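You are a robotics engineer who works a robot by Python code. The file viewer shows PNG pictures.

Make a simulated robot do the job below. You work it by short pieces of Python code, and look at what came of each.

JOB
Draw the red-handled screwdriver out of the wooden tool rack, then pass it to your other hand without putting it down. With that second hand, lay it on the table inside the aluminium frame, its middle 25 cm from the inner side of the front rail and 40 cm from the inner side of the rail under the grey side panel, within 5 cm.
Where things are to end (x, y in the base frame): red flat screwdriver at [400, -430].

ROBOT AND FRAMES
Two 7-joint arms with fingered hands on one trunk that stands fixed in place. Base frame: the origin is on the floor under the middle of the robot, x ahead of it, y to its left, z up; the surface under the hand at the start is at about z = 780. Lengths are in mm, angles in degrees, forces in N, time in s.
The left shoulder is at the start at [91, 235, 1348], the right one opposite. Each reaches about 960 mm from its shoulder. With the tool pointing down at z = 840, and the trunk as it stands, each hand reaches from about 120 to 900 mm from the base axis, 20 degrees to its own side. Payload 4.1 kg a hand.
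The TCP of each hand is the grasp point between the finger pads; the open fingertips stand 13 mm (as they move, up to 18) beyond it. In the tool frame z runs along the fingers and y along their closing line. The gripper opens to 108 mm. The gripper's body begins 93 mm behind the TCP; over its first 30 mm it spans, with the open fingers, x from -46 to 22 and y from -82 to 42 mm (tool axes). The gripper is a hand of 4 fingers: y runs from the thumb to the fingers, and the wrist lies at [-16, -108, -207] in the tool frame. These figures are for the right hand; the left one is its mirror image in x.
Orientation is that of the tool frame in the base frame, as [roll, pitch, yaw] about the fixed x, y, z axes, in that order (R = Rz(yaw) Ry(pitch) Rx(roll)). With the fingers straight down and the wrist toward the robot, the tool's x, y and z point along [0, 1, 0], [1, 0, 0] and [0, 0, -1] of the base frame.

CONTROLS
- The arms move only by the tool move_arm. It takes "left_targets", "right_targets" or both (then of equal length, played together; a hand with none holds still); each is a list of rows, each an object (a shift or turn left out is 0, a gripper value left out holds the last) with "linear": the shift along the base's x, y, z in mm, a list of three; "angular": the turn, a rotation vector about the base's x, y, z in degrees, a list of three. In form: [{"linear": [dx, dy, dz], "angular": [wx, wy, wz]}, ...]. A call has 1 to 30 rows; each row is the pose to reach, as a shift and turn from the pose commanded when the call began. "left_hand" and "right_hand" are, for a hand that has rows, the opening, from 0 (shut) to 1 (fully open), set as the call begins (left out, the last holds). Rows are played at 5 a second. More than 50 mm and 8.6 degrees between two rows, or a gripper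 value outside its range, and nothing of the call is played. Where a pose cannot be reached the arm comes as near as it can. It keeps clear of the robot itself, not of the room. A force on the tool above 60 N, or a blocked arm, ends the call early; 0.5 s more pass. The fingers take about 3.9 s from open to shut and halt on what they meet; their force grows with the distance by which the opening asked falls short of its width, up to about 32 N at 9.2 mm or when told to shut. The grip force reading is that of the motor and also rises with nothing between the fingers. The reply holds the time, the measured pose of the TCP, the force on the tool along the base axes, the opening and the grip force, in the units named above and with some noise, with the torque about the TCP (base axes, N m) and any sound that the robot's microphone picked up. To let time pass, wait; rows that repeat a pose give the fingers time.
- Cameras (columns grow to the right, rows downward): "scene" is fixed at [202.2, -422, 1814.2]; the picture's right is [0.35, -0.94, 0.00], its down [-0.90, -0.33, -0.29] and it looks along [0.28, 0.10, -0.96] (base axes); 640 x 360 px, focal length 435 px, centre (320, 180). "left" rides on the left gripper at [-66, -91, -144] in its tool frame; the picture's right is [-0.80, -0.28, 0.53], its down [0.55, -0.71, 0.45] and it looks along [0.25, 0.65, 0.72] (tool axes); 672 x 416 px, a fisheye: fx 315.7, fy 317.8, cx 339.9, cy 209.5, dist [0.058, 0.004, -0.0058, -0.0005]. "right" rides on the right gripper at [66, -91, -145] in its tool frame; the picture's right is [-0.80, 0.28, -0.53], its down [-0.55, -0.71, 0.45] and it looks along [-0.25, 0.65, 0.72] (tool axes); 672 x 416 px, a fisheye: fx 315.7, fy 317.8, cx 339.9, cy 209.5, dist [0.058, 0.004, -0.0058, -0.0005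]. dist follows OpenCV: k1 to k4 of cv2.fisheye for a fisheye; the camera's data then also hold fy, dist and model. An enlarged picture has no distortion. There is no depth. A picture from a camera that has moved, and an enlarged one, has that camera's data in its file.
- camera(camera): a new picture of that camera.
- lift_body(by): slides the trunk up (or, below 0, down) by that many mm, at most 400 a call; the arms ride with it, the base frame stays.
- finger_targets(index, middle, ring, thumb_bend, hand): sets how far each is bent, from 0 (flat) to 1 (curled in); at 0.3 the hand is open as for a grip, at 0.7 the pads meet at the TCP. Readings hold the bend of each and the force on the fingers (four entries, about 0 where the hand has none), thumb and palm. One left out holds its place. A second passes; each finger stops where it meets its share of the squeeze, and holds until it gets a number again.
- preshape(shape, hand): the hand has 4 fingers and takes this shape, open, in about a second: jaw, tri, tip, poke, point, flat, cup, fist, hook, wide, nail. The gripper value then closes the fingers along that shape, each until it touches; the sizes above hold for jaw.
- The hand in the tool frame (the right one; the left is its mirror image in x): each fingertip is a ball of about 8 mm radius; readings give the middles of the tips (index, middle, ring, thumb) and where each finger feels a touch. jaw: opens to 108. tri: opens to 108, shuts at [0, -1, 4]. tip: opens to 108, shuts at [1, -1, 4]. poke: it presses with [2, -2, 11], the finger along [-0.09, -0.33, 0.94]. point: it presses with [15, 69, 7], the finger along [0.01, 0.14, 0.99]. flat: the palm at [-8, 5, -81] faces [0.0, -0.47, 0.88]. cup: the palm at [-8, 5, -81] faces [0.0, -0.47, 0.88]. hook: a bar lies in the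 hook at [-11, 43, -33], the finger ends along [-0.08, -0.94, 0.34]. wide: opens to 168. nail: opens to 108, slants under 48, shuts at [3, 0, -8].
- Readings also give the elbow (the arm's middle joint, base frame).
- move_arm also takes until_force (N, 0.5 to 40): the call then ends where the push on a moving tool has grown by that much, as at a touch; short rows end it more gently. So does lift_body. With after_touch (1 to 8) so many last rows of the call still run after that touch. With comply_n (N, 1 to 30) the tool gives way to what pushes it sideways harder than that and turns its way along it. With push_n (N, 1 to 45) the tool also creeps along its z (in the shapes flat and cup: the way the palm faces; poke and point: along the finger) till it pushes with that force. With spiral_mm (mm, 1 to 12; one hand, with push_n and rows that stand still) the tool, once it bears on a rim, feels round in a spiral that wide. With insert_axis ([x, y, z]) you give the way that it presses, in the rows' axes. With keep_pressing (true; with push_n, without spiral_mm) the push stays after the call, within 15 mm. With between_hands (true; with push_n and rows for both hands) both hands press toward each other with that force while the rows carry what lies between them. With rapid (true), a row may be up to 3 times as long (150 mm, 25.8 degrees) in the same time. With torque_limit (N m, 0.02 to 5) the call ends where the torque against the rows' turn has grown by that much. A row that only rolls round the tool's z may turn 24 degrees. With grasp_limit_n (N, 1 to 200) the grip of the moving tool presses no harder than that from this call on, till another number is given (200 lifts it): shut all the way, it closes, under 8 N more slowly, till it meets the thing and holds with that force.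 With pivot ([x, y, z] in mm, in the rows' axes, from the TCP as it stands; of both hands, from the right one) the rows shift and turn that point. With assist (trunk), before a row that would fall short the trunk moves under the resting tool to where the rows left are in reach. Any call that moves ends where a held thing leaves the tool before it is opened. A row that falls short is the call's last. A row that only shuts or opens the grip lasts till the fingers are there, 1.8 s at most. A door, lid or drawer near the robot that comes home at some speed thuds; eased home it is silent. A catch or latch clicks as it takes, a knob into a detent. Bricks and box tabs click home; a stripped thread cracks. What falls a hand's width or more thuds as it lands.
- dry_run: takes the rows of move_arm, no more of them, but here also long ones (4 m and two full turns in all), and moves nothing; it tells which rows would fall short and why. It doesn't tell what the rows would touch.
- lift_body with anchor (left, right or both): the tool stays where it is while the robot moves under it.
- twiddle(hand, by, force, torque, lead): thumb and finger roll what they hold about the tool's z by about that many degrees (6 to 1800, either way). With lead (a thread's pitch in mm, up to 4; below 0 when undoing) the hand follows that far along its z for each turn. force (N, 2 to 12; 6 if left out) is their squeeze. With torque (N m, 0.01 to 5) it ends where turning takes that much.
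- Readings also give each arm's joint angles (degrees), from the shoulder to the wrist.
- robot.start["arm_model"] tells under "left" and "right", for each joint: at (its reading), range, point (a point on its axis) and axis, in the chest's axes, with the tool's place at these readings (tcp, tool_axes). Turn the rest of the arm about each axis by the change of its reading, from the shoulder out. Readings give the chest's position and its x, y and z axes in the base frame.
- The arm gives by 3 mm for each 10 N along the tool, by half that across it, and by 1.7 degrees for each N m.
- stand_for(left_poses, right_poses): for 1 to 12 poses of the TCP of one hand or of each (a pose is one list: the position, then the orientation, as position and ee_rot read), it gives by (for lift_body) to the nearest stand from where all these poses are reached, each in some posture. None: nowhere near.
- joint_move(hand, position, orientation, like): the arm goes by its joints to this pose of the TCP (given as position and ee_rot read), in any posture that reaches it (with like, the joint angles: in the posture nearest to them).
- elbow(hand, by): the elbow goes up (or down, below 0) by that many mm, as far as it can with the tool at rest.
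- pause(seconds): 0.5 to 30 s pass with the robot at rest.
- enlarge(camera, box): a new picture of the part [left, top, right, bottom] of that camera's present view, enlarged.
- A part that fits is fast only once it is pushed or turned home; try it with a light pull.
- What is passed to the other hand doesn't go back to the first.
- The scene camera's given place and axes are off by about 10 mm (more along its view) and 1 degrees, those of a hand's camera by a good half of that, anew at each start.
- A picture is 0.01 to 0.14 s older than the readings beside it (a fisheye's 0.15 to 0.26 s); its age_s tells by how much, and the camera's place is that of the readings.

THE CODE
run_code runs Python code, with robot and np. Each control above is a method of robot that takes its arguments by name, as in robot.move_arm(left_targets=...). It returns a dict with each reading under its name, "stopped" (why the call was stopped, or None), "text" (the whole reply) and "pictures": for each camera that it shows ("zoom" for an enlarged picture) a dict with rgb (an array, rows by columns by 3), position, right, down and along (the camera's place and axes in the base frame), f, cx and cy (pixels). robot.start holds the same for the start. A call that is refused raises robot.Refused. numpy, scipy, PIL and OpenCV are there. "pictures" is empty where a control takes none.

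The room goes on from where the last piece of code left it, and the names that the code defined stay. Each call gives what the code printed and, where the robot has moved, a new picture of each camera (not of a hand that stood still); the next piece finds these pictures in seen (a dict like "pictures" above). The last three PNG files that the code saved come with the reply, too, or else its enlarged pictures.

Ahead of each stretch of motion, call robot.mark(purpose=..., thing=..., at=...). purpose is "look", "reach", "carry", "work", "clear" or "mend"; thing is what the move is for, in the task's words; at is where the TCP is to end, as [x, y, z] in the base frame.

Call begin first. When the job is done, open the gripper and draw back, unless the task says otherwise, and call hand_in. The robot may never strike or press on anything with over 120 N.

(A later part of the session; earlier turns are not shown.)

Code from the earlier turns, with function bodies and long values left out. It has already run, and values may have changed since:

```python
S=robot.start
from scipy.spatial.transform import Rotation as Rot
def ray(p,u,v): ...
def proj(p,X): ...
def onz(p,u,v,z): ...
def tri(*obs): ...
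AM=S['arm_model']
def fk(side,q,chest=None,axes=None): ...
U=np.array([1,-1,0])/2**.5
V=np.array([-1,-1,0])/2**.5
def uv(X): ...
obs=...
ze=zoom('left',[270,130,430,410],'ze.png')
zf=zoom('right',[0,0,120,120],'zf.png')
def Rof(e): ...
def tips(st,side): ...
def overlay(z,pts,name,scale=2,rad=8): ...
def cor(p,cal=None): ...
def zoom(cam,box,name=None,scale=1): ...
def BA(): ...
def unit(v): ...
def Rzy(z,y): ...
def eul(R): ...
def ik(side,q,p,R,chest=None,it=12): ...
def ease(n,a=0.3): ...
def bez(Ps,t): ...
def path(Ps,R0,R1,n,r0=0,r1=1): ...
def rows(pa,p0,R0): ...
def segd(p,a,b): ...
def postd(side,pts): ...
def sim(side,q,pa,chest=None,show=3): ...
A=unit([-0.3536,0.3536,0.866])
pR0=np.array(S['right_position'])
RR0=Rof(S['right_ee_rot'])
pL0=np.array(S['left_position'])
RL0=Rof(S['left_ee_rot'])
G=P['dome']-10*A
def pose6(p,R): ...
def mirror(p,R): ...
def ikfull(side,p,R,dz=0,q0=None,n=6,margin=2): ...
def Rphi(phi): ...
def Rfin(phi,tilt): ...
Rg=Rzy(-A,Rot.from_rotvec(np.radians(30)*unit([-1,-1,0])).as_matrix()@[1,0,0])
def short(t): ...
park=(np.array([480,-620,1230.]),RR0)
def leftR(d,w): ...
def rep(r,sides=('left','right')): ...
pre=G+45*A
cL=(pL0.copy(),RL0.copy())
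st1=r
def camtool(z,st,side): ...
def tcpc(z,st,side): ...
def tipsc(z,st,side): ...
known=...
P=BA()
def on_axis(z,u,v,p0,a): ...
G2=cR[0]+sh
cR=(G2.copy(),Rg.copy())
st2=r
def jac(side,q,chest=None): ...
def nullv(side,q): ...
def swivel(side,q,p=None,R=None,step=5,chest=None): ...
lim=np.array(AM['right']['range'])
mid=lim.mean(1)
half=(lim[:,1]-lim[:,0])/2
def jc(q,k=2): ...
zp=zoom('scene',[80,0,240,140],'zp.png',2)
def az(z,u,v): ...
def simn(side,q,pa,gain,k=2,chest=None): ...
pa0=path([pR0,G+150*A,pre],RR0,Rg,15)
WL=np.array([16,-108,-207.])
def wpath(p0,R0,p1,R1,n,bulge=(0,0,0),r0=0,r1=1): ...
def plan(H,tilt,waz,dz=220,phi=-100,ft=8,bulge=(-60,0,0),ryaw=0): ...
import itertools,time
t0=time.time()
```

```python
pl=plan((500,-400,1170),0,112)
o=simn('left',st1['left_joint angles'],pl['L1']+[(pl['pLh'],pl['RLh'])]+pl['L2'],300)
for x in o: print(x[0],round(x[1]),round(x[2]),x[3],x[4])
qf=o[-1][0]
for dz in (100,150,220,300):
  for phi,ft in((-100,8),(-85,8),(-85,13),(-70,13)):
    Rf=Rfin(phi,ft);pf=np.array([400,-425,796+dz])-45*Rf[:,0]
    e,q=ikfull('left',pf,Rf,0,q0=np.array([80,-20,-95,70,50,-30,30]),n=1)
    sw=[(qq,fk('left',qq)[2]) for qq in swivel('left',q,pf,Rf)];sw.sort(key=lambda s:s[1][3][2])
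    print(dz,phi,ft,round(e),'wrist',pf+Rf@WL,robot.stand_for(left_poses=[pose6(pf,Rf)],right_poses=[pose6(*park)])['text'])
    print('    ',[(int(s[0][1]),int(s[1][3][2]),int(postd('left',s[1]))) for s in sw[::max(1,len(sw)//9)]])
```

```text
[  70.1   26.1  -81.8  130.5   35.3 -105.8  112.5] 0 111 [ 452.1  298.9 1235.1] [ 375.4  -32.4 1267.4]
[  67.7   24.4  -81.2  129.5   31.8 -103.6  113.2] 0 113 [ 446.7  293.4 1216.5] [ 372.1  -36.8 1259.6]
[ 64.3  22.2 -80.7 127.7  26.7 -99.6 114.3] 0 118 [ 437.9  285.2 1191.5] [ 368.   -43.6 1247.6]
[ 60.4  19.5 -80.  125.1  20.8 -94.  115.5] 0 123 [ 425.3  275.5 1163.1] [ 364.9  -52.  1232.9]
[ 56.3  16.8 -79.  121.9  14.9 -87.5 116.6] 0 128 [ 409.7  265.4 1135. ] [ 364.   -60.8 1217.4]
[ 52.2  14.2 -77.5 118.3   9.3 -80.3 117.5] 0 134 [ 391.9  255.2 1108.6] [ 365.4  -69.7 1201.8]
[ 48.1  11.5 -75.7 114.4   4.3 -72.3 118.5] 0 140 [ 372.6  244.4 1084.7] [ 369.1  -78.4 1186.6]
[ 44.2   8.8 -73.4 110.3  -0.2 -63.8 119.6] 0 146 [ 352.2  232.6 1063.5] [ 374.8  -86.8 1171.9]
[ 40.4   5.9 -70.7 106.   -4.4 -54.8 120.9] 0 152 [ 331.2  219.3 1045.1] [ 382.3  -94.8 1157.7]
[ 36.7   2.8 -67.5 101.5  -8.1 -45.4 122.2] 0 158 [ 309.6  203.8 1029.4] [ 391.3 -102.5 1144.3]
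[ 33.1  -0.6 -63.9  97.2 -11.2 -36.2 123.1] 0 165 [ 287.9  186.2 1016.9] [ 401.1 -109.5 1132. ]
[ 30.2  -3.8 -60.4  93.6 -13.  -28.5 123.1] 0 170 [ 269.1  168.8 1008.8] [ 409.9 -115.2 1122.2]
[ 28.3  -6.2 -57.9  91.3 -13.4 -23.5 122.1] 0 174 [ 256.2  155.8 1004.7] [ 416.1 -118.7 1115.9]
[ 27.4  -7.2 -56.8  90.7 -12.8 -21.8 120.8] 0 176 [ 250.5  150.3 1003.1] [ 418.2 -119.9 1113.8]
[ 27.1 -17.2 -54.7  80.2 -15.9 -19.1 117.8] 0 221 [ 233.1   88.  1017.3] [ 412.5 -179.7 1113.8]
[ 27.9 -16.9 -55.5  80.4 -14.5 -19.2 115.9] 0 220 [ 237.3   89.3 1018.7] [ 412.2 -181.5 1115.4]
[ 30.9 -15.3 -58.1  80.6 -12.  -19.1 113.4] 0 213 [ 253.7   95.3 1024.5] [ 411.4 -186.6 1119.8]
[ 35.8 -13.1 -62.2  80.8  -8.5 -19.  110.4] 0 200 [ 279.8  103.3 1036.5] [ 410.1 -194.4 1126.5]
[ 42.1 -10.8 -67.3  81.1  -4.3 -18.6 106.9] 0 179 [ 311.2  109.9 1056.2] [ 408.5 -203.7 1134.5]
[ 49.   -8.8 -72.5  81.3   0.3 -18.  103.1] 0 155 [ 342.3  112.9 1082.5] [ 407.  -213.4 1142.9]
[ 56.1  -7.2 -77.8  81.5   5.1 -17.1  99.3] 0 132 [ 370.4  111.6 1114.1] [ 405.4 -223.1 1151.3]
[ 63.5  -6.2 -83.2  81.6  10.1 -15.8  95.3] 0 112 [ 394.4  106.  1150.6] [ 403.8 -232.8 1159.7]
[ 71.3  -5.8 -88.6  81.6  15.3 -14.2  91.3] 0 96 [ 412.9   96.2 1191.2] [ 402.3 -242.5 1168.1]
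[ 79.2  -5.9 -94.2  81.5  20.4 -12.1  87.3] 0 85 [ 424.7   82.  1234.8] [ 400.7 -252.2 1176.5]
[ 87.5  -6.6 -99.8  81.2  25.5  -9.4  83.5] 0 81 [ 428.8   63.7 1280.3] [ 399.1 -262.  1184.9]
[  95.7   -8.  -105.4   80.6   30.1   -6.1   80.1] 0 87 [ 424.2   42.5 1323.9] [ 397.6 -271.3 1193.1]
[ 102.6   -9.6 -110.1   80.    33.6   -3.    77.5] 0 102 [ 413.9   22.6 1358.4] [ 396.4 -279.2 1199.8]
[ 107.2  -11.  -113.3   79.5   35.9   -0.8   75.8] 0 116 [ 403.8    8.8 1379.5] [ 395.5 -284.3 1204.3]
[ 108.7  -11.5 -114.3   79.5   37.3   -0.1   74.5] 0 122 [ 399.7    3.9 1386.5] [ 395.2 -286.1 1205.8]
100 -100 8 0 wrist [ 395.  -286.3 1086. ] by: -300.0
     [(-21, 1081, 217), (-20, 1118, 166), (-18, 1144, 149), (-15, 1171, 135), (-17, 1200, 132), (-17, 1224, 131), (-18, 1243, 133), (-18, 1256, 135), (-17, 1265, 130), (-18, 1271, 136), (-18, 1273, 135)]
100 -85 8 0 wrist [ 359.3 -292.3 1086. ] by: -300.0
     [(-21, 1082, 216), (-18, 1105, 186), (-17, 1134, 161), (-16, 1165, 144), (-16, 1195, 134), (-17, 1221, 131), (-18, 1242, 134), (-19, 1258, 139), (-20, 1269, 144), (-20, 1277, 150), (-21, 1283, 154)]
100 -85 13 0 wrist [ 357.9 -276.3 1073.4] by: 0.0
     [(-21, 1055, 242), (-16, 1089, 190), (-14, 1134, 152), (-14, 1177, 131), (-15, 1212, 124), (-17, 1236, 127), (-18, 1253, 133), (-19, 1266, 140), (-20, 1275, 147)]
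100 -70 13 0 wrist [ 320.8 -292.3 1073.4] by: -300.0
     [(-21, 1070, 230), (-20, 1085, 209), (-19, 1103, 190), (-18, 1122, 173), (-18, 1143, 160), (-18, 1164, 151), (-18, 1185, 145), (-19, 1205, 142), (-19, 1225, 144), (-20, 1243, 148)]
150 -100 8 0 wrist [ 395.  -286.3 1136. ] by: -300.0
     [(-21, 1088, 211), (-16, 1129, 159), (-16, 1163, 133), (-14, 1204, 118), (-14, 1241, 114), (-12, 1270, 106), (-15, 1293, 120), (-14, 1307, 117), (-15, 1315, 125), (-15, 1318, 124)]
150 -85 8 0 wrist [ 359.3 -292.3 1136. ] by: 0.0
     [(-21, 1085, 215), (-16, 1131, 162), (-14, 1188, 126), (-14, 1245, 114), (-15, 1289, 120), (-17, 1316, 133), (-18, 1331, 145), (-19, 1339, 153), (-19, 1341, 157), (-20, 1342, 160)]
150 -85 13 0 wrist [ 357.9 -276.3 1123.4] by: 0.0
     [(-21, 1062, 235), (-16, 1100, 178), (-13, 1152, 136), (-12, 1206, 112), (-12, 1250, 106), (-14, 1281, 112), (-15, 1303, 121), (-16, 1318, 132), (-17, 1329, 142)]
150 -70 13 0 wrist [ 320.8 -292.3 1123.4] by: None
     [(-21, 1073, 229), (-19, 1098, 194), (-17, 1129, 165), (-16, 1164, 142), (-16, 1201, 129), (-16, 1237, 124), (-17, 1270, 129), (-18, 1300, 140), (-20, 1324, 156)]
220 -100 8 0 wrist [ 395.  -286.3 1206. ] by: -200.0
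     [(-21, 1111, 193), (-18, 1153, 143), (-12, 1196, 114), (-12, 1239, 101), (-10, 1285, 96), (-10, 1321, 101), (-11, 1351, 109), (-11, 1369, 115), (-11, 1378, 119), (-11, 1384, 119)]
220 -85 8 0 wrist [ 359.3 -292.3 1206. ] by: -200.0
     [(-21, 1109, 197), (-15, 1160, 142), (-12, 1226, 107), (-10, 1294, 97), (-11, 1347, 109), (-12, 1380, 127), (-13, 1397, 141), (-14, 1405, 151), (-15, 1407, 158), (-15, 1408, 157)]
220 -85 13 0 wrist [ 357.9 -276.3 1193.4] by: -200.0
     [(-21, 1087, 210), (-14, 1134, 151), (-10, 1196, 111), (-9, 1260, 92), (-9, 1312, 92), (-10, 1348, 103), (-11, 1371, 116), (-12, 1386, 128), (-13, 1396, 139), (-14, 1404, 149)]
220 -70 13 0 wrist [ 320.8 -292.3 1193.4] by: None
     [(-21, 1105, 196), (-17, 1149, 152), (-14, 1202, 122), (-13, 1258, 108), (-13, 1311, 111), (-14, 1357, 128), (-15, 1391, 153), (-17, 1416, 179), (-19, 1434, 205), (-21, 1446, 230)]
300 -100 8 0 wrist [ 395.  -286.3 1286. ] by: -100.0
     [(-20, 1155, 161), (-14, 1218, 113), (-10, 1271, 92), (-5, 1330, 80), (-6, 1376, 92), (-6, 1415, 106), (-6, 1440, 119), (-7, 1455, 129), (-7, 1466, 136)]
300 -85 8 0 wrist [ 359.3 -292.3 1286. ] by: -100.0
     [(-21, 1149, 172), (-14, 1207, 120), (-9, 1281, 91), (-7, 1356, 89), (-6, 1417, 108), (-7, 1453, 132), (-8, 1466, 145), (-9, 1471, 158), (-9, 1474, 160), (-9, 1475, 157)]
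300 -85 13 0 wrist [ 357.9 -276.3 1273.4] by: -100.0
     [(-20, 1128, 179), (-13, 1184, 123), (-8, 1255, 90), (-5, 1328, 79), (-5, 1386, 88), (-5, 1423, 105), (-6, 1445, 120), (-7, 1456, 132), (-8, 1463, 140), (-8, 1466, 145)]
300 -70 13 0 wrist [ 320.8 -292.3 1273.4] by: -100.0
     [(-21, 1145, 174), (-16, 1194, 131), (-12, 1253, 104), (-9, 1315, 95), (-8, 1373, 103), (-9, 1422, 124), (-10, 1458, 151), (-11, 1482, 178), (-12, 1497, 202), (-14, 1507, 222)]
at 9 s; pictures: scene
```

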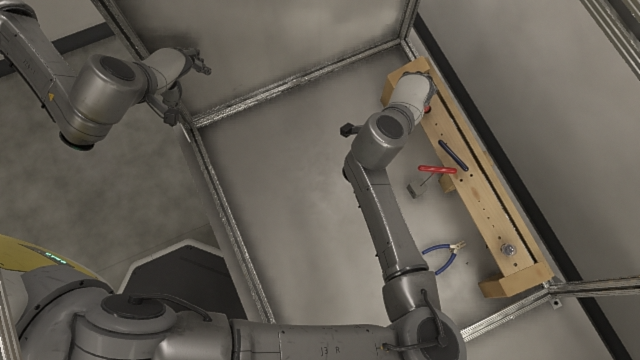

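```python
t0=time.time()
park=(np.array([520,-580,1210.]),RR0)
for H in [(500,-400,1140),(500,-420,1160)]:
  pl=plan(H,0,112)
  oR=simn('right',st2['right_joint angles'],pl['R1'],300);print(H,'R',oR[-1])
  qh=[simn('left',st1['left_joint angles'],pl['L1']+[(pl['pLh'],pl['RLh'])],g,k)[-1][0] for g,k in((0,2),(300,2))]
  for dz,(phi,ft) in itertools.product((90,120,150),((-85,10),(-95,10))):
    pl=plan(H,0,112,dz,phi,ft);s=''
    for q,(g,k) in zip(qh,((0,2),(300,2))):
        o=simn('left',q,pl['L2'],g,k)
        s+=' post %d err %d'%(min(x[2] for x in o),max(x[1] for x in o))+str(o[-1][3].round(0))
    L=[(pL0,RL0)]*2+pl['L1'][1::2]+[(pl['pLh'],pl['RLh'])]*3+pl['L2']
    Rr=[pl['R1'][0]]+[pl['R1'][-1]]*9+[(pl['H']-60*pl['d'],pl['RRh'])]+[park]*15
    print(dz,phi,ft,s,short(robot.dry_run(left_targets=rows(L,*cL),right_targets=rows(Rr,*cR))['text'])[:200])
print(time.time()-t0)
```

```text
(500, -400, 1140) R (array([  9.7,  96.5, -17.8, 139.5,  54.7, -58.8,  63.3]), np.float64(0.028099827136936564), np.float64(119.51303855899229), array([ 116.9, -619.3, 1373.4]), array([ 391.9, -416.2, 1346.9]))
90 -85 10  post 113 err 0[ 374.  -13. 1267.] post 130 err 0[ 378.   32. 1193.] left hand would fall short: row 23, 25, 26 (row 23: the arm would meet the robot's body; short by 13.0 mm and 6.0 degrees; the last pose is in reach with the trunk moved by -50.0 mm; with assist the r
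90 -95 10  post 113 err 0[ 382.   14. 1229.] post 117 err 0[ 387.   15. 1240.] left hand would fall short: row 24, 25, 26 (row 24: the arm would meet the robot's body; short by 9.0 mm and 4.0 degrees; another posture of the arm reaches the last pose; with assist the robot looks 
120 -85 10  post 104 err 0[ 381.  -14. 1299.] post 118 err 0[ 390.   35. 1214.] left hand would fall short: row 23 (row 23: the arm would meet the robot's body; short by 9.0 mm and 5.0 degrees; another posture of the arm reaches the last pose; with assist the robot looks for a pl
120 -95 10  post 103 err 0[ 393.   12. 1264.] post 107 err 0[ 398.   18. 1266.] left hand would fall short: row 24, 26 (row 24: the arm would meet the robot's body; short by 8.0 mm and 4.0 degrees; another posture of the arm reaches the last pose; with assist the robot looks for 
150 -85 10  post 96 err 0[ 385.  -14. 1330.] post 108 err 0[ 400.   37. 1235.] left hand would fall short: row 23 (row 23: the arm would meet the robot's body; short by 6.0 mm and 4.0 degrees; another posture of the arm reaches the last pose; with assist the robot looks for a pl
150 -95 10  post 94 err 0[ 400.   10. 1297.] post 98 err 0[ 405.   19. 1293.] left hand would fall short: row 24 (row 24: the arm would meet the robot's body; short by 10.0 mm and 7.0 degrees; another posture of the arm reaches the last pose; with assist the robot looks for a p
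(500, -420, 1160) R (array([  3.3, 105.6, -12.9, 137.5,  59.5, -49.8,  63. ]), np.float64(0.028471440715342966), np.float64(110.84071367520373), array([ 103. , -609.9, 1431.3]), array([ 391.9, -436.2, 1366.9]))
90 -85 10  post 114 err 0[ 374.  -13. 1267.] post 130 err 0[ 379.   32. 1195.] left hand would fall short: row 23, 25, 26 (row 23: the arm would meet the robot's body; short by 19.0 mm and 8.0 degrees; the last pose is in reach with the trunk moved by -50.0 mm; with assist the r
90 -95 10  post 115 err 0[ 382.   14. 1229.] post 118 err 0[ 387.   15. 1241.] left hand would fall short: row 24, 25, 26 (row 24: the arm would meet the robot's body; short by 15.0 mm and 7.0 degrees; another posture of the arm reaches the last pose; with assist the robot looks
120 -85 10  post 106 err 0[ 381.  -14. 1299.] post 118 err 0[ 391.   34. 1216.] left hand would fall short: row 23 (row 23: the arm would meet the robot's body; short by 14.0 mm and 7.0 degrees; another posture of the arm reaches the last pose; with assist the robot looks for a p
120 -95 10  post 105 err 0[ 393.   12. 1264.] post 108 err 0[ 398.   17. 1267.] left hand would fall short: row 24 (row 24: the arm would meet the robot's body; short by 13.0 mm and 7.0 degrees; another posture of the arm reaches the last pose; with assist the robot looks for a p
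150 -85 10  post 98 err 0[ 385.  -14. 1330.] post 108 err 0[ 401.   36. 1237.] every row is in reach
150 -95 10  post 96 err 0[ 400.   10. 1298.] post 99 err 0[ 405.   19. 1293.] left hand would fall short: row 24 (row 24: the arm would meet the robot's body; short by 12.0 mm and 7.0 degrees; another posture of the arm reaches the last pose; with assist the robot looks for a p
13.211264848709106
at 9 s; pictures: scene
```

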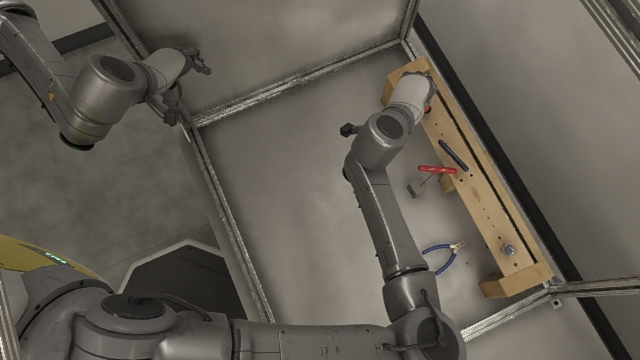

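```python
Ad=unit(P['dome']-P['ball']);print(np.round(Ad,3).tolist())
D1=G2+135*Ad
robot.mark(purpose='work',thing='red-handled screwdriver, drawn out of the wooden tool rack',at=[float(x) for x in D1])
r=robot.move_arm(right_targets=rows(path([G2,D1],Rg,Rg,11),*cR));rep(r,['right'])
if r['stopped'] is None: cR=(D1.copy(),Rg.copy())
st3=r
zl=zoom('right',[180,180,410,410],'zl.png')
zm=zoom('scene',[350,50,470,125],'zm.png',2)
zn=zoom('left',[500,0,660,100],'zn.png')
```

```text
[-0.354, 0.347, 0.869]
stopped None t 11.8 chest [4.3, -1.5, 1333.2]
right {'position': [619.6, -427.1, 1110.4], 'ee_rot': [157.8, 20.7, 85.9], 'wrist_force': [-0.3, -0.2, -0.6], 'torque': [-0.01, -0.02, -0.02], 'finger_gap': 12.0, 'grip_force': 31.4, 'shape': 'tri', 'bend': [0.65, 0.68, 1.0, 0.62], 'finger forces': [23.9, 28.4, 0.1, 0.0, 27.8, 0.0], 'fingertips': [[10.1, 14.4, 4.6], [-11.9, 11.4, 3.9], [-26.3, -3.7, -71.5], [-0.2, -15.9, 2.1]], 'touch': [[6.7, 10.9, 3.8], [-6.7, 8.5, 6.5], None, [-0.2, -10.4, 2.0]], 'joint angles': [22.3, 75.1, -37.9, 126.7, 9.0, -67.7, 59.5], 'elbow': [183.6, -594.4, 1243.9]}
right joints allow a turn about the tool's z of [170.0, -250.0]
at 12 s; pictures: scene, right, zl.png, zm.png, zn.png
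```

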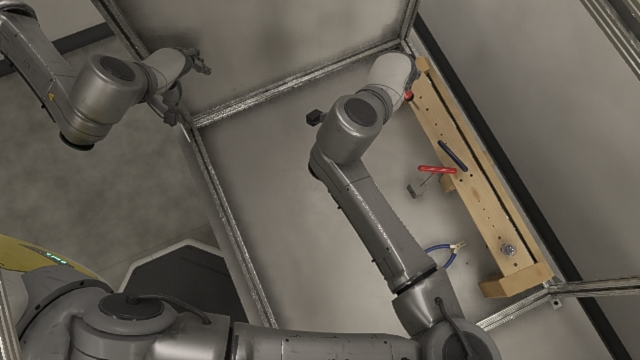

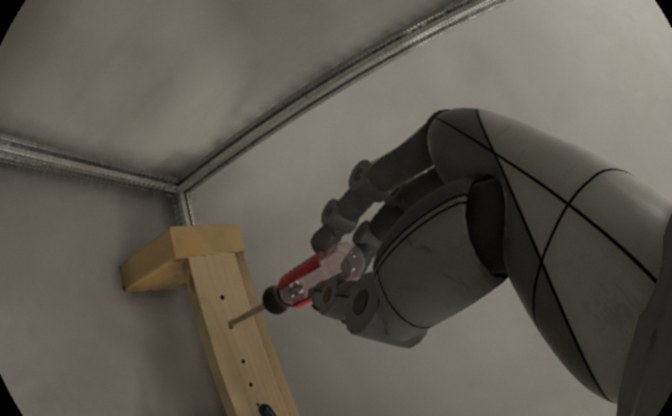

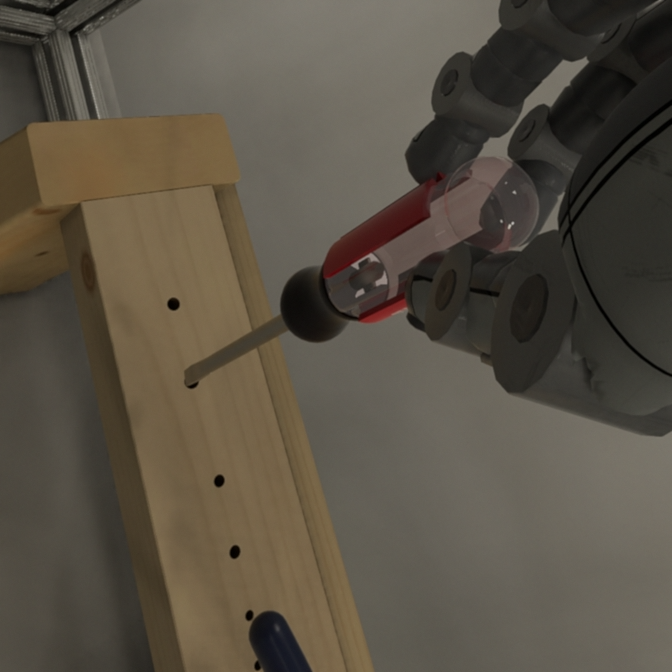

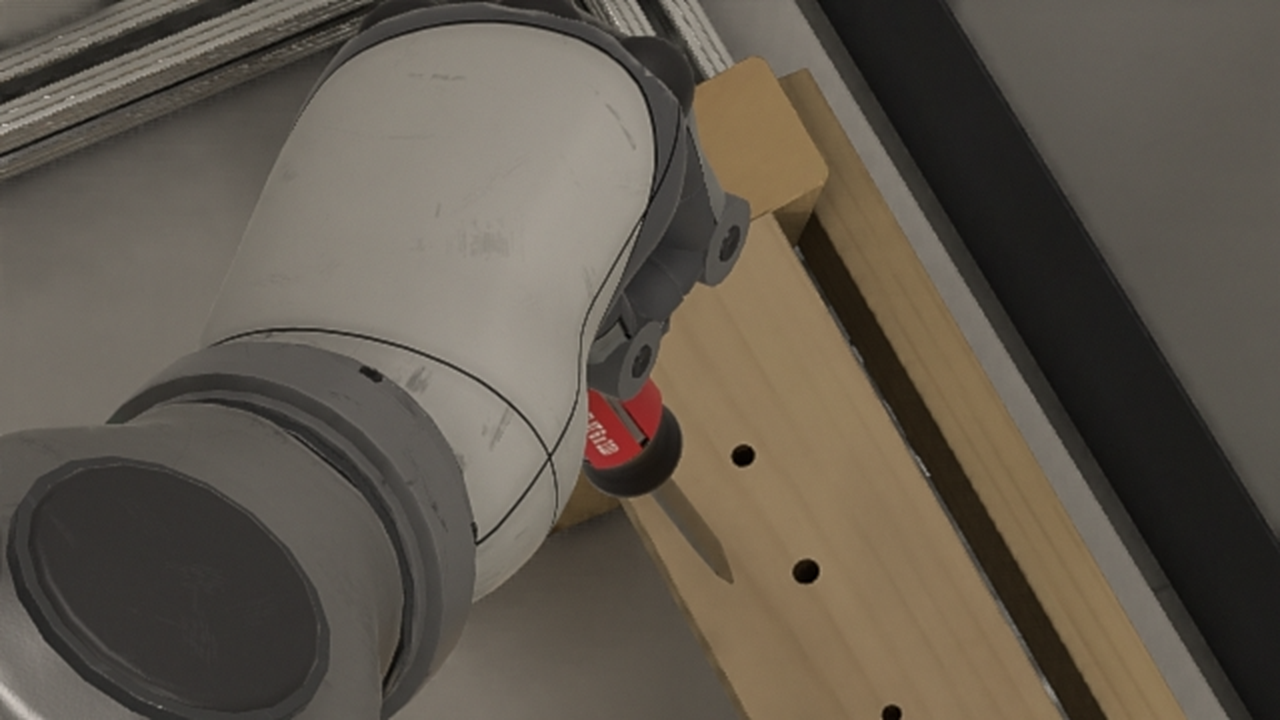

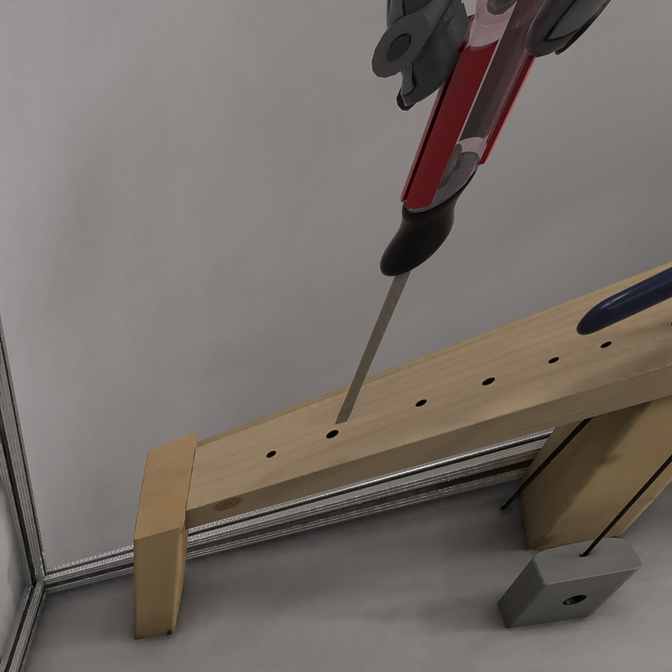

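```python
R3=Rof(st3['right_ee_rot']);t3=tcpc(zl,st3,'right')
tip,e=tri((cor(zl),186,378),(cor(zm),729/2,582/2),(cor(zn),340,423));print('tip',tip,e,R3.T@(tip-t3))
ball,e=tri((cor(zl),316,304),(cor(zm),630/2,445/2),(cor(zn),415,240));print('ball',ball,e,R3.T@(ball-t3))
tipT=R3.T@(tip-t3);ballT=R3.T@(ball-t3)
ax=unit(tip-(t3+R3@[-0.5,0,4]));print(np.round(R3.T@ax,3).tolist(),'dome',on_axis(zl,490,204,t3,ax))
for H,ryaw in itertools.product([(505,-410,1150),(515,-410,1165)],(0,20,40)):
    pl=plan(H,0,112,ryaw=ryaw);n=20
    Rp=path([D1,D1+60*Ad,pl['H']],Rg,pl['RRh'],14);Rp+=[Rp[-1]]*(n-14)
    Lp=wpath(pL0,RL0,pl['pLp'],pl['RLh'],n,(-60,0,0))
    s=''
    for g,k in((0,2),(200,2),(1000,4)):
        o=simn('right',st3['right_joint angles'],Rp[:14],g,k);s+=' R post %d q4 %d'%(min(x[2] for x in o),o[-1][0][3])+str(o[-1][3].round(0))
    print(H,ryaw,s,short(robot.dry_run(left_targets=rows(Lp+[(pl['pLh'],pl['RLh']),(pl['pLh']+10*pl['RLh'][:,2],pl['RLh'])],*cL),right_targets=rows(Rp+[Rp[-1]]*2,*cR))['text'])[:200])
for (p,R),(pr,Rr) in zip(Lp,Rp):
    print(p,eul(R),'min v',round(min(uv(p+R@t)[1] for t in([28,78,0],[51,78,-40],[-25,78,0],[51,42,-100],[60,-108,-207]))),'tip',pr+Rr@tipT)
print(Rot.from_matrix(pl['RLh']@RL0.T).magnitude()*57.3)
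```

```text
tip [ 677.3 -484.4  942. ] [1.4, 1.7, 1.7] [ 11.1  -7.7 187. ]
ball [ 643.5 -449.1 1044. ] [1.6, 0.3, 1.7] [ 5.7 -0.8 74.2]
[0.063, -0.042, 0.997] dome (np.float64(-8.4), np.float64(2.6))
(505, -410, 1150) 0  R post 118 q4 138[ 115. -615. 1405.] R post 117 q4 137[ 114. -619. 1377.] R post 119 q4 138[ 115. -614. 1411.] every row is in reach
(505, -410, 1150) 20  R post 116 q4 134[ 109. -607. 1441.] R post 115 q4 133[ 108. -609. 1436.] R post 115 q4 133[ 108. -608. 1436.] every row is in reach
(505, -410, 1150) 40  R post 124 q4 127[ 119. -608. 1436.] R post 122 q4 127[ 118. -609. 1430.] R post 121 q4 127[ 117. -611. 1424.] every row is in reach
(515, -410, 1165) 0  R post 123 q4 136[ 122. -615. 1400.] R post 123 q4 136[ 123. -618. 1375.] R post 124 q4 136[ 122. -614. 1408.] every row is in reach
(515, -410, 1165) 20  R post 120 q4 132[ 114. -608. 1435.] R post 119 q4 132[ 114. -610. 1428.] R post 119 q4 132[ 114. -610. 1428.] every row is in reach
(515, -410, 1165) 40  R post 128 q4 126[ 125. -609. 1431.] R post 126 q4 125[ 124. -610. 1424.] R post 125 q4 125[ 123. -612. 1415.] every row is in reach
[ 484.3  -50.6 1061.8] [-180.     0.8   90.1] min v -19 tip [ 680.7 -482.   941.3]
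[ 482.4  -61.2 1058.4] [-179.9    3.    90. ] min v -11 tip [ 675.8 -476.1  944.7]
[ 479.6  -78.2 1053.4] [-179.7    6.5   89.8] min v 2 tip [ 667.4 -467.5  949.7]
[ 476.6 -100.1 1048. ] [-179.5   11.    89.6] min v 18 tip [ 655.5 -457.8  955.2]
[ 473.8 -125.3 1043.3] [-179.3   16.3   89.4] min v 36 tip [ 641.2 -448.5  960.3]
[ 471.9 -151.7 1040. ] [-179.1   22.    89.2] min v 54 tip [ 625.3 -440.1  964.5]
[ 471.1 -177.5 1038.6] [-178.9   27.8   89. ] min v 72 tip [ 608.2 -432.6  967.9]
[ 471.5 -202.1 1039.2] [-178.7   33.5   88.8] min v 88 tip [ 590.  -426.   970.6]
[ 472.9 -225.4 1041.6] [-178.5   39.3   88.6] min v 100 tip [ 571.1 -420.2  972.8]
[ 475.4 -247.  1045.9] [-178.4   45.    88.5] min v 111 tip [ 551.6 -415.3  974.6]
[ 478.8 -266.9 1051.9] [-178.2   50.8   88.3] min v 120 tip [ 532.5 -411.3  976. ]
[ 483.1 -284.9 1059.5] [-178.    56.5   88.1] min v 128 tip [ 516.4 -408.5  977.1]
[ 488.1 -300.8 1068.4] [-177.9   62.3   88. ] min v 135 tip [ 505.7 -406.9  977.8]
[ 493.9 -314.6 1078.6] [-177.7   68.    87.8] min v 141 tip [ 501.9 -406.4  978. ]
[ 500.2 -326.  1089.7] [-177.6   73.7   87.7] min v 146 tip [ 501.9 -406.4  978. ]
[ 506.6 -334.6 1100.8] [-177.5   79.    87.6] min v 149 tip [ 501.9 -406.4  978. ]
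[ 512.4 -340.5 1110.6] [-177.4   83.6   87.5] min v 151 tip [ 501.9 -406.4  978. ]
[ 517.1 -344.  1118.4] [-177.3   87.1   87.4] min v 152 tip [ 501.9 -406.4  978. ]
[ 520.1 -345.8 1123.3] [-177.2   89.3   87.3] min v 152 tip [ 501.9 -406.4  978. ]
solution.py:74: UserWarning: Gimbal lock detected. Setting third angle to zero since it is not possible to uniquely determine all angles.
[ 521.1 -346.3 1125. ] [95.5 90.   0. ] min v 152 tip [ 501.9 -406.4  978. ]
90.14336464563969
at 12 s; pictures: scene
```

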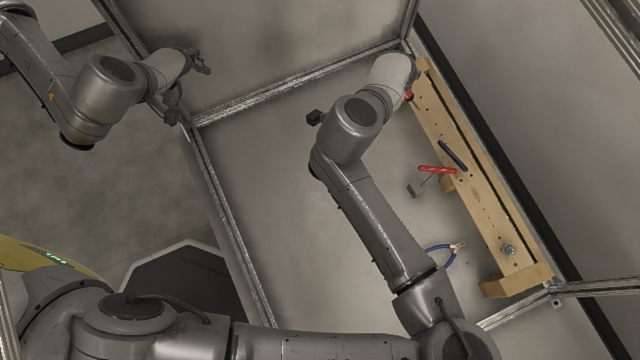

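```python
import warnings;warnings.filterwarnings('ignore')
axT=R3.T@ax
d=unit([0,0.17,-0.985]);H=np.array([505,-418,1130.])
R_=Rzy(d,[np.cos(.17),np.sin(.17),0]);RRh=Rot.align_vectors([d],[R_@axT])[0].as_matrix()@R_
RLh=leftR(d,[np.cos(np.radians(113)),np.sin(np.radians(113)),0]);pLh=H+40*d-4*RLh[:,2];pLp=pLh-55*RLh[:,2]
n=19
Rp=path([D1,D1+60*Ad,H],Rg,RRh,14);Rp+=[Rp[-1]]*(n-14)
Lp=wpath(pL0,RL0,pLp,RLh,n,(-60,0,0))
ok=True
for g,k in((0,2),(200,2),(1000,4)):
    o=simn('right',st3['right_joint angles'],Rp[:14],g,k);oL=simn('left',st3['left_joint angles'],Lp+[(pLh,RLh)],g,k)
    print(min(x[2] for x in o),o[-1][0],o[-1][3],min(x[2] for x in oL),oL[-1][0],oL[-1][3],oL[-1][4])
    ok&=min(x[2] for x in o)>100 and min(x[2] for x in oL)>100
t=short(robot.dry_run(left_targets=rows(Lp+[(pLh,RLh),(pLh+10*RLh[:,2],RLh)],*cL),right_targets=rows(Rp+[Rp[-1]]*2,*cR))['text']);print(t)
print([(p+R@tipT).round(0).tolist() for p,R in Rp[:14:2]])
if ok and t.startswith('every row'):
    robot.mark(purpose='carry',thing='red-handled screwdriver, to the other hand',at=[float(x) for x in H])
    robot.preshape(shape='tri',hand='left')
    r=robot.move_arm(left_targets=rows(Lp,*cL),right_targets=rows(Rp,*cR),left_hand=0.55);rep(r);st4=r
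    if r['stopped'] is None: cL=(pLp.copy(),RLh.copy());cR=(H.copy(),RRh.copy())
```

```text
108.70484869003975 [  1.6 110.1 -23.4 133.4  54.9 -26.   59.5] [  99.4 -603.4 1453.9] 109.69428234414178 [ 40.4  -9.7 -66.8  75.7 -25.8 -27.1 144. ] [ 306.1  118.4 1048.6] [ 412.5 -193.4 1111.8]
105.0891810493527 [-10.6 109.2 -10.3 132.8  56.1 -27.   58.3] [  98.  -604.7 1449. ] 110.05388226041951 [ 32.  -15.4 -58.9  77.1 -17.6 -26.4 121.8] [ 258.5   93.5 1027.9] [ 412.5 -193.4 1111.7]
109.31409001296254 [  5.3 110.1 -27.3 133.6  54.7 -26.   59.6] [  99.5 -603.4 1454.2] 106.23722399186006 [ 31.6 -15.8 -58.5  77.2 -17.1 -26.4 120.5] [ 255.7   91.8 1027.2] [ 412.5 -193.3 1111.7]
every row is in reach
[[681.0, -482.0, 941.0], [666.0, -466.0, 949.0], [638.0, -445.0, 957.0], [603.0, -426.0, 957.0], [568.0, -410.0, 954.0], [532.0, -397.0, 949.0], [509.0, -388.0, 946.0]]
stopped None t 17.7 chest [3.1, -4.0, 1334.7]
left {'position': [508.4, -351.5, 1100.5], 'ee_rot': [-175.5, 80.2, 90.3], 'wrist_force': [-0.5, -0.1, -1.0], 'torque': [0.05, 0.01, 0.0], 'finger_gap': 59.2, 'grip_force': 0.1, 'shape': 'tri', 'bend': [0.48, 0.48, 0.95, 0.48], 'finger forces': [0.0, 0.0, 0.0, 0.0, 0.1, 0.0], 'fingertips': [[-9.7, 37.4, 4.0], [10.1, 37.2, 4.3], [26.9, -7.9, -59.9], [4.0, -38.6, 3.1]], 'joint angles': [40.9, 0.1, -69.1, 88.6, -22.0, -31.3, 144.5], 'elbow': [325.9, 180.4, 1046.8]}
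right {'position': [502.6, -417.4, 1130.7], 'ee_rot': [176.1, -6.1, 99.4], 'wrist_force': [-0.6, -0.2, -1.3], 'torque': [0.01, 0.03, 0.02], 'finger_gap': 1.8, 'grip_force': 32.0, 'shape': 'tri', 'bend': [0.6, 0.75, 1.0, 0.66], 'finger forces': [26.6, 1.0, 0.1, 0.0, 30.7, 0.0], 'fingertips': [[11.6, 17.7, 6.1], [-11.3, -9.1, -2.5], [-26.3, -3.7, -71.5], [0.3, -11.5, 3.4]], 'touch': [[10.1, 13.3, 5.7], [-3.9, 6.0, -9.6], None, [1.0, -8.0, 4.0]], 'joint angles': [2.3, 112.6, -25.9, 134.5, 51.5, -23.8, 63.7], 'elbow': [97.4, -595.9, 1472.6]}
left joints allow a turn about the tool's z of [20.0, -110.0]
right joints allow a turn about the tool's z of [120.0, 0.0]
at 18 s; pictures: scene, right, left
```

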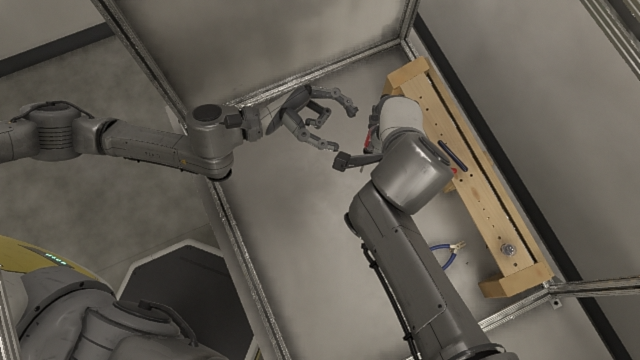

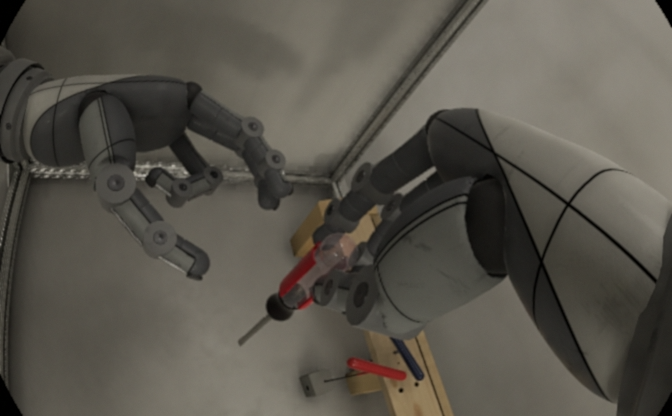

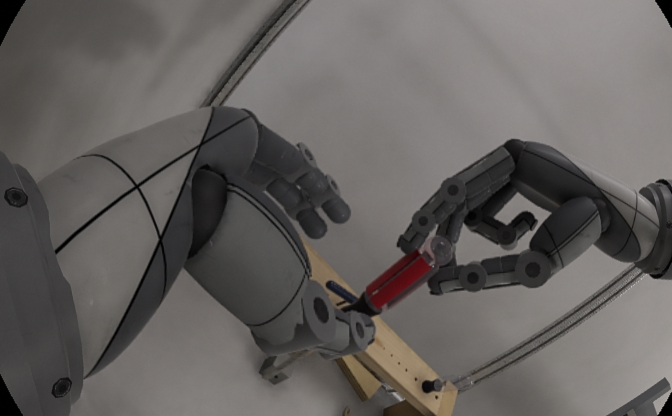

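```python
zo=zoom('right',[170,170,390,380],'zo.png',1.5)
zq=zoom('left',[300,180,480,360],'zq.png',1.5)
zr=zoom('scene',[300,95,407,160],'zr.png',2)
print([(proj(cor(zo),X)*1.5).round(0).tolist() for X in tipsc(zq,st4,'left')],[(proj(cor(zo),X)*1.5).round(0).tolist() for X in tipsc(zo,st4,'right')])
print([(proj(cor(zq),X)*1.5).round(0).tolist() for X in tipsc(zq,st4,'left')],[(proj(cor(zq),X)*1.5).round(0).tolist() for X in tipsc(zo,st4,'right')])
print([(proj(cor(zr),X)*2).round(0).tolist() for X in tipsc(zq,st4,'left')])
```

```text
[[552.0, 105.0], [502.0, 159.0], [-0.0, 57.0], [178.0, 419.0]] [[733.0, 304.0], [841.0, 526.0], [1371.0, 378.0], [743.0, 510.0]]
[[209.0, 165.0], [91.0, 250.0], [-371.0, 443.0], [313.0, 779.0]] [[592.0, 325.0], [792.0, 488.0], [1267.0, 210.0], [744.0, 521.0]]
[[641.0, 160.0], [614.0, 207.0], [145.0, 294.0], [432.0, 575.0]]
at 18 s; pictures: zo.png, zq.png, zr.png
```

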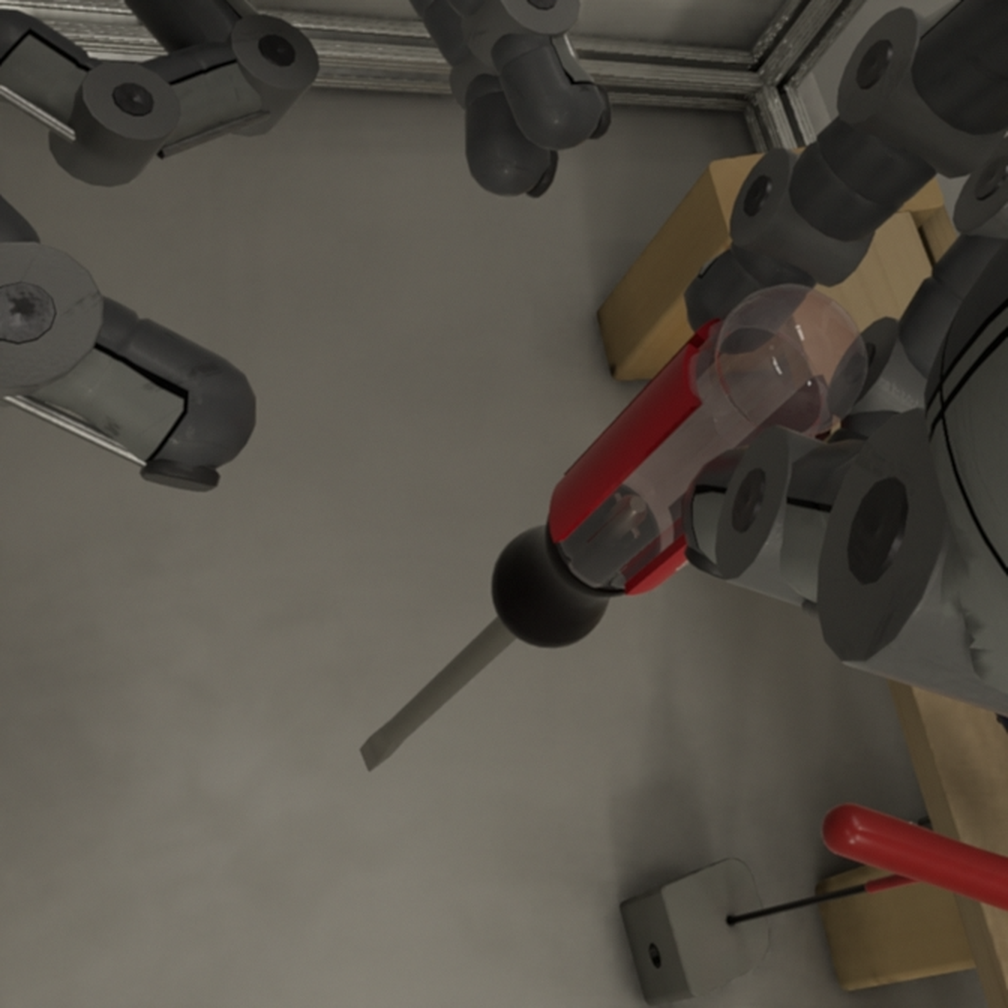

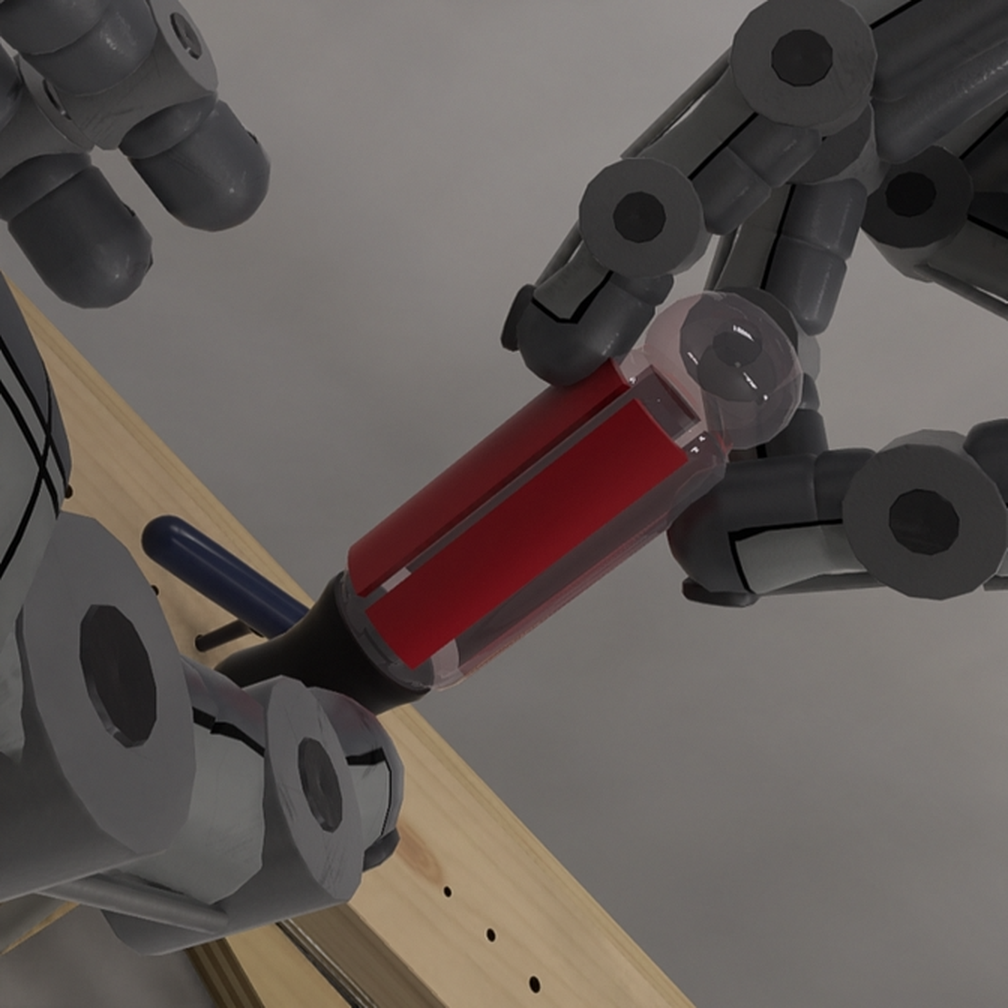

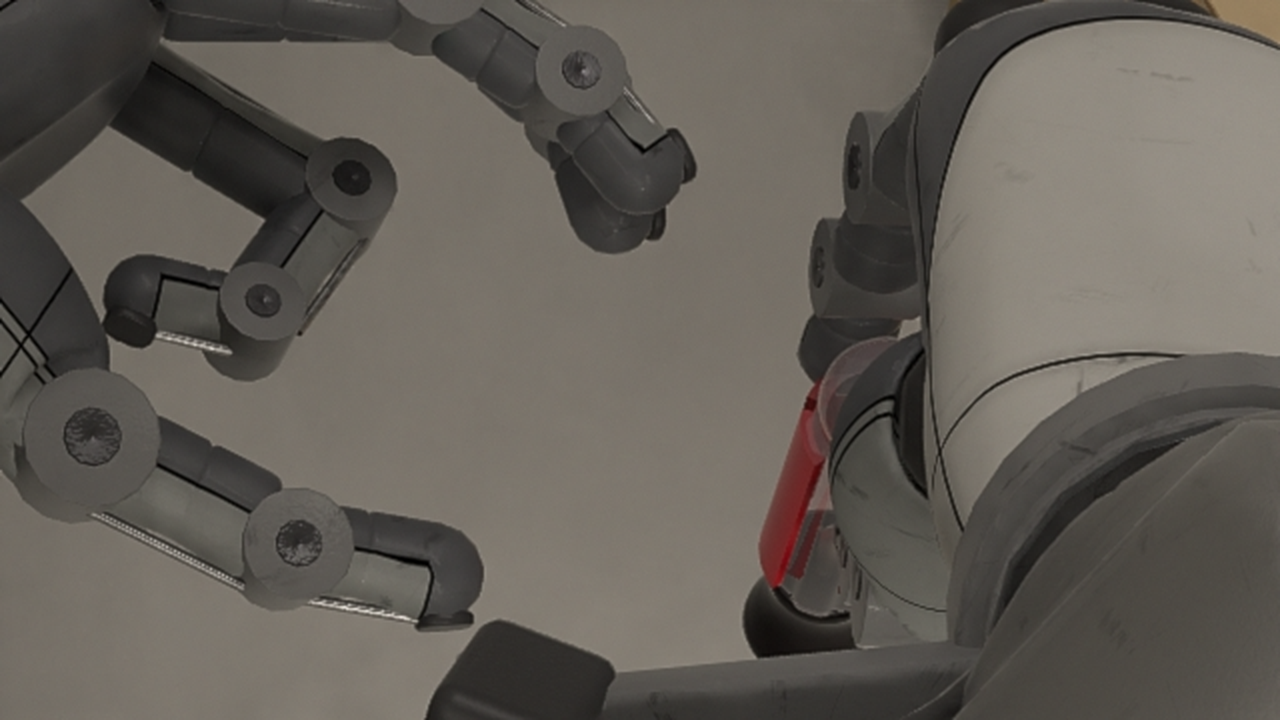

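```python
TL4=tipsc(zq,st4,'left');TR4=tipsc(zo,st4,'right')
known+=[(zq,210/1.5,174/1.5,TL4[0],1.2),(zq,95/1.5,252/1.5,TL4[1],1.2),(zq,328/1.5,780/1.5,TL4[3],1.8),
 (zo,560/1.5,108/1.5,TL4[0],1.5),(zo,506/1.5,156/1.5,TL4[1],1.5),(zo,200/1.5,415/1.5,TL4[3],1.8),
 (zq,574/1.5,330/1.5,TR4[0],1.5),(zq,728/1.5,532/1.5,TR4[3],1.8),(zr,642/2,172/2,TL4[0],1.5),(zr,613/2,212/2,TL4[1],1.5),(zr,437/2,572/2,TL4[3],1.5)]
obs['dome4']=[(zo,790/1.5,361/1.5),(zq,724/1.5,369/1.5),(zr,884/2,403/2)]
obs['ball4']=[(zo,550/1.5,587/1.5),(zr,802/2,622/2)]
obs['ballneck4']=[(zo,610/1.5,524/1.5),(zq,397/1.5,626/1.5)]
obs['blockhole'].append((zo,731/1.5,920/1.5));obs['blockside'].append((zo,655/1.5,955/1.5))
P=BA()
R4=Rof(st4['left_ee_rot']);t4=tcpc(zq,st4,'left')
o,dd=ray(cor(zo),365/1.5,760/1.5);b=dd@(o-P['dome4']);tt=-b+np.sqrt(b*b-((o-P['dome4'])**2).sum()+196**2);tip4=o+tt*dd
for k,X in (('dome',P['dome4']),('neck',P['ballneck4']),('ball',P['ball4']),('tip',tip4),('ri',TR4[0]),('rt',TR4[3])): print(k,R4.T@(X-t4))
for i,ob in ((0,[(zq,210/1.5,174/1.5),(zo,560/1.5,108/1.5),(zr,321,86)]),(1,[(zq,95/1.5,252/1.5),(zo,506/1.5,156/1.5),(zr,306.5,106)]),(3,[(zq,328/1.5,780/1.5),(zo,200/1.5,415/1.5),(zr,218.5,286)])):
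    print(i,R4.T@(tri(*[(cor(z),u,v) for z,u,v in ob])[0]-t4),st4['left_fingertips'][i])
print(t4,cL[0],Rot.from_matrix(R4@cL[1].T).as_rotvec(degrees=True))
```

```text
scene [-0.73, -1.93, -17.13, -0.67, 0.09, 0.01]
left [-2.11, 4.19, -0.3, -0.14, -0.02, 0.2]
right [0.64, 3.01, 9.82, -0.35, 0.46, -0.24]
table 778.3961278940913 cost 16.748240477699934
ball [ 694.7 -501.2  923.3] [508.3 242.9 923.3] [0.4, 0.9, 0.3, 0.6]
dome [ 664.1 -471.2  998.5] [465.5 243.3 998.5] [0.6, 1.0, 1.1, 0.4]
hole0 [ 721.  -480.1  919.9] [512.  209.3 919.9] [0.2, 0.1, 0.1, 0.2]
hole2 [ 667.7 -532.3  920.2] [511.3 284.  920.2] [0.3, 0.3, 0.4, 0.3]
hole3 [ 647.7 -550.2  920.2] [509.7 310.8 920.2] [0.1, 0.3, 0.4]
hole4 [ 631.  -565.6  920.1] [508.8 333.4 920.1] [0.2, 0.2]
blockhole [ 552.  -553.8  817.8] [444.6 381.  817.8] [0.2, 0.6, 0.5, 0.4]
blockside [ 534.7 -539.9  798.4] [422.6 383.4 798.4] [0.1, 0.7, 0.4, 0.4]
foot1 [ 755.8 -389.1  779.3] [472.2 120.4 779.3] [0.4, 0.2, 0.4]
foot2 [ 731.3 -414.3  778.2] [472.8 155.6 778.2] [0.2, 0.4, 0.2]
boardcorner [ 738.1 -424.9  911.4] [485.1 158.2 911.4] [0.5, 0.4, 1.2, 0.6]
blockfoot1 [ 547.5 -526.5  779.1] [422.1 364.9 779.1] [0.1, 0.5, 0.5]
blockfoot2 [ 526.9 -552.2  776.1] [425.8 397.6 776.1] [0.5, 0.4, 0.8]
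blue1 [ 615.3 -548.4  950.5] [485.6 332.4 950.5] [0.8, 0.8]
smudge [617.  -43.1 856.7] [129.5 -26.1 856.7] [0.5, 0.4, 0.7]
smudge2 [630.8 -54.1 861.5] [147.  -28.  861.5] [0.6, 1.2, 1.5]
dome4 [ 506.3 -411.8 1138.6] [ 311.9  312.9 1138.6] [0.6, 0.3, 0.5]
ball4 [ 497.1 -409.7 1062.4] [ 303.9  317.9 1062.4] [0.0, 0.0]
ballneck4 [ 502.6 -410.5 1079.8] [ 308.4  314.6 1079.8] [1.0, 1.0]
[1.5, 1.1, 3.0, 1.1, 0.7, 0.4, 1.3, 0.6, 2.1, 0.6, 0.6, 1.8, 0.7, 0.6, 1.5, 0.9, 0.6, 1.9, 2.2, 2.2, 1.6, 0.6, 1.0]
dome [-48.5   0.8  52.5]
neck [ 9.7 -2.2 61.6]
ball [27.1 -7.6 64.1]
tip [144.8 -10.9  82.8]
ri [-36.8  11.6  44.8]
rt [-39.  -14.2  62.5]
0 [-9.7 36.8  4.7] [-9.7, 37.4, 4.0]
1 [ 9.2 36.6  4.1] [10.1, 37.2, 4.3]
3 [  2.5 -38.2   3.7] [4.0, -38.6, 3.1]
[ 509.3 -351.8 1099.8] [ 509.3 -353.2 1100.6] [0.  0.1 0. ]
at 18 s; pictures: none, as the robot has not moved
```

```python
d4=unit(tip4-P['dome4']);print(np.round(d4,3).tolist())
RL1=Rot.align_vectors([d4],[cL[1][:,0]])[0].as_matrix()@cL[1]
gp=P['dome4']+45.5*d4
pL1=gp-RL1@np.array([0,-1,4.0])+(cL[0]-t4)
pa=path([cL[0],pL1-25*RL1[:,2],pL1],cL[1],RL1,7,0,0.7)
t=short(robot.dry_run(left_targets=rows(pa,*cL))['text']);print(t,pL1,pL1+RL1@WL)
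o=simn('left',st4['left_joint angles'],pa,100);print(o[-1])
if t.startswith('every row'):
    robot.mark(purpose='reach',thing='red-handled screwdriver, in the right hand',at=[float(x) for x in pL1])
    r=robot.move_arm(left_targets=rows(pa,*cL),left_hand=0.42);rep(r);st5=r
    if r['stopped'] is None: cL=(pL1.copy(),RL1.copy())
    zs=zoom('right',[190,190,380,370],'zs.png',1.5)
    zt=zoom('left',[260,180,440,360],'zt.png',1.5)
    zu=zoom('scene',[320,105,427,165],'zu.png',2)
```

```text
[-0.072, 0.021, -0.997]
every row is in reach [ 504.3 -408.3 1094. ] [ 409.7 -194.3 1089.2]
(array([ 30. , -16.1, -58.1,  72. , -31.1, -17.2, 140.7]), np.float64(0.05869351532771561), np.float64(216.7550666536648), array([ 247.7,   91.4, 1023. ]), array([ 409.4, -194.4, 1089. ]))
stopped None t 19.6 chest [3.7, -4.0, 1332.1]
left {'position': [503.8, -406.7, 1094.1], 'ee_rot': [-102.4, 85.8, 163.9], 'wrist_force': [-0.1, -0.8, 0.0], 'torque': [0.0, -0.02, -0.01], 'finger_gap': 44.2, 'grip_force': 0.0, 'shape': 'tri', 'bend': [0.53, 0.53, 0.95, 0.54], 'finger forces': [0.0, 0.0, 0.1, 0.1, 0.1, 0.1], 'fingertips': [[-8.8, 29.9, 5.3], [9.8, 29.9, 3.1], [28.0, -8.5, -59.4], [3.2, -30.6, 2.6]], 'joint angles': [36.5, -10.8, -64.4, 72.2, -41.8, -19.8, 162.5], 'elbow': [284.8, 113.9, 1037.6]}
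right {'position': [502.8, -417.4, 1130.9], 'ee_rot': [176.1, -6.1, 99.5], 'wrist_force': [-0.7, -0.2, -0.8], 'torque': [-0.03, 0.02, -0.02], 'finger_gap': 1.5, 'grip_force': 32.0, 'shape': 'tri', 'bend': [0.6, 0.75, 1.0, 0.66], 'finger forces': [26.0, 0.9, 0.0, 0.1, 30.2, 0.0], 'fingertips': [[11.6, 17.7, 6.1], [-11.3, -9.1, -2.5], [-26.3, -3.7, -71.5], [0.1, -12.8, 3.3]], 'touch': [[10.1, 14.5, 6.2], [-4.4, 5.9, -9.3], None, [0.9, -9.6, 3.0]], 'joint angles': [2.4, 112.8, -25.8, 134.5, 51.7, -23.8, 63.6], 'elbow': [99.5, -598.8, 1471.6]}
left joints allow a turn about the tool's z of [0.0, -120.0]
at 20 s; pictures: scene, left, zs.png, zt.png, zu.png
```

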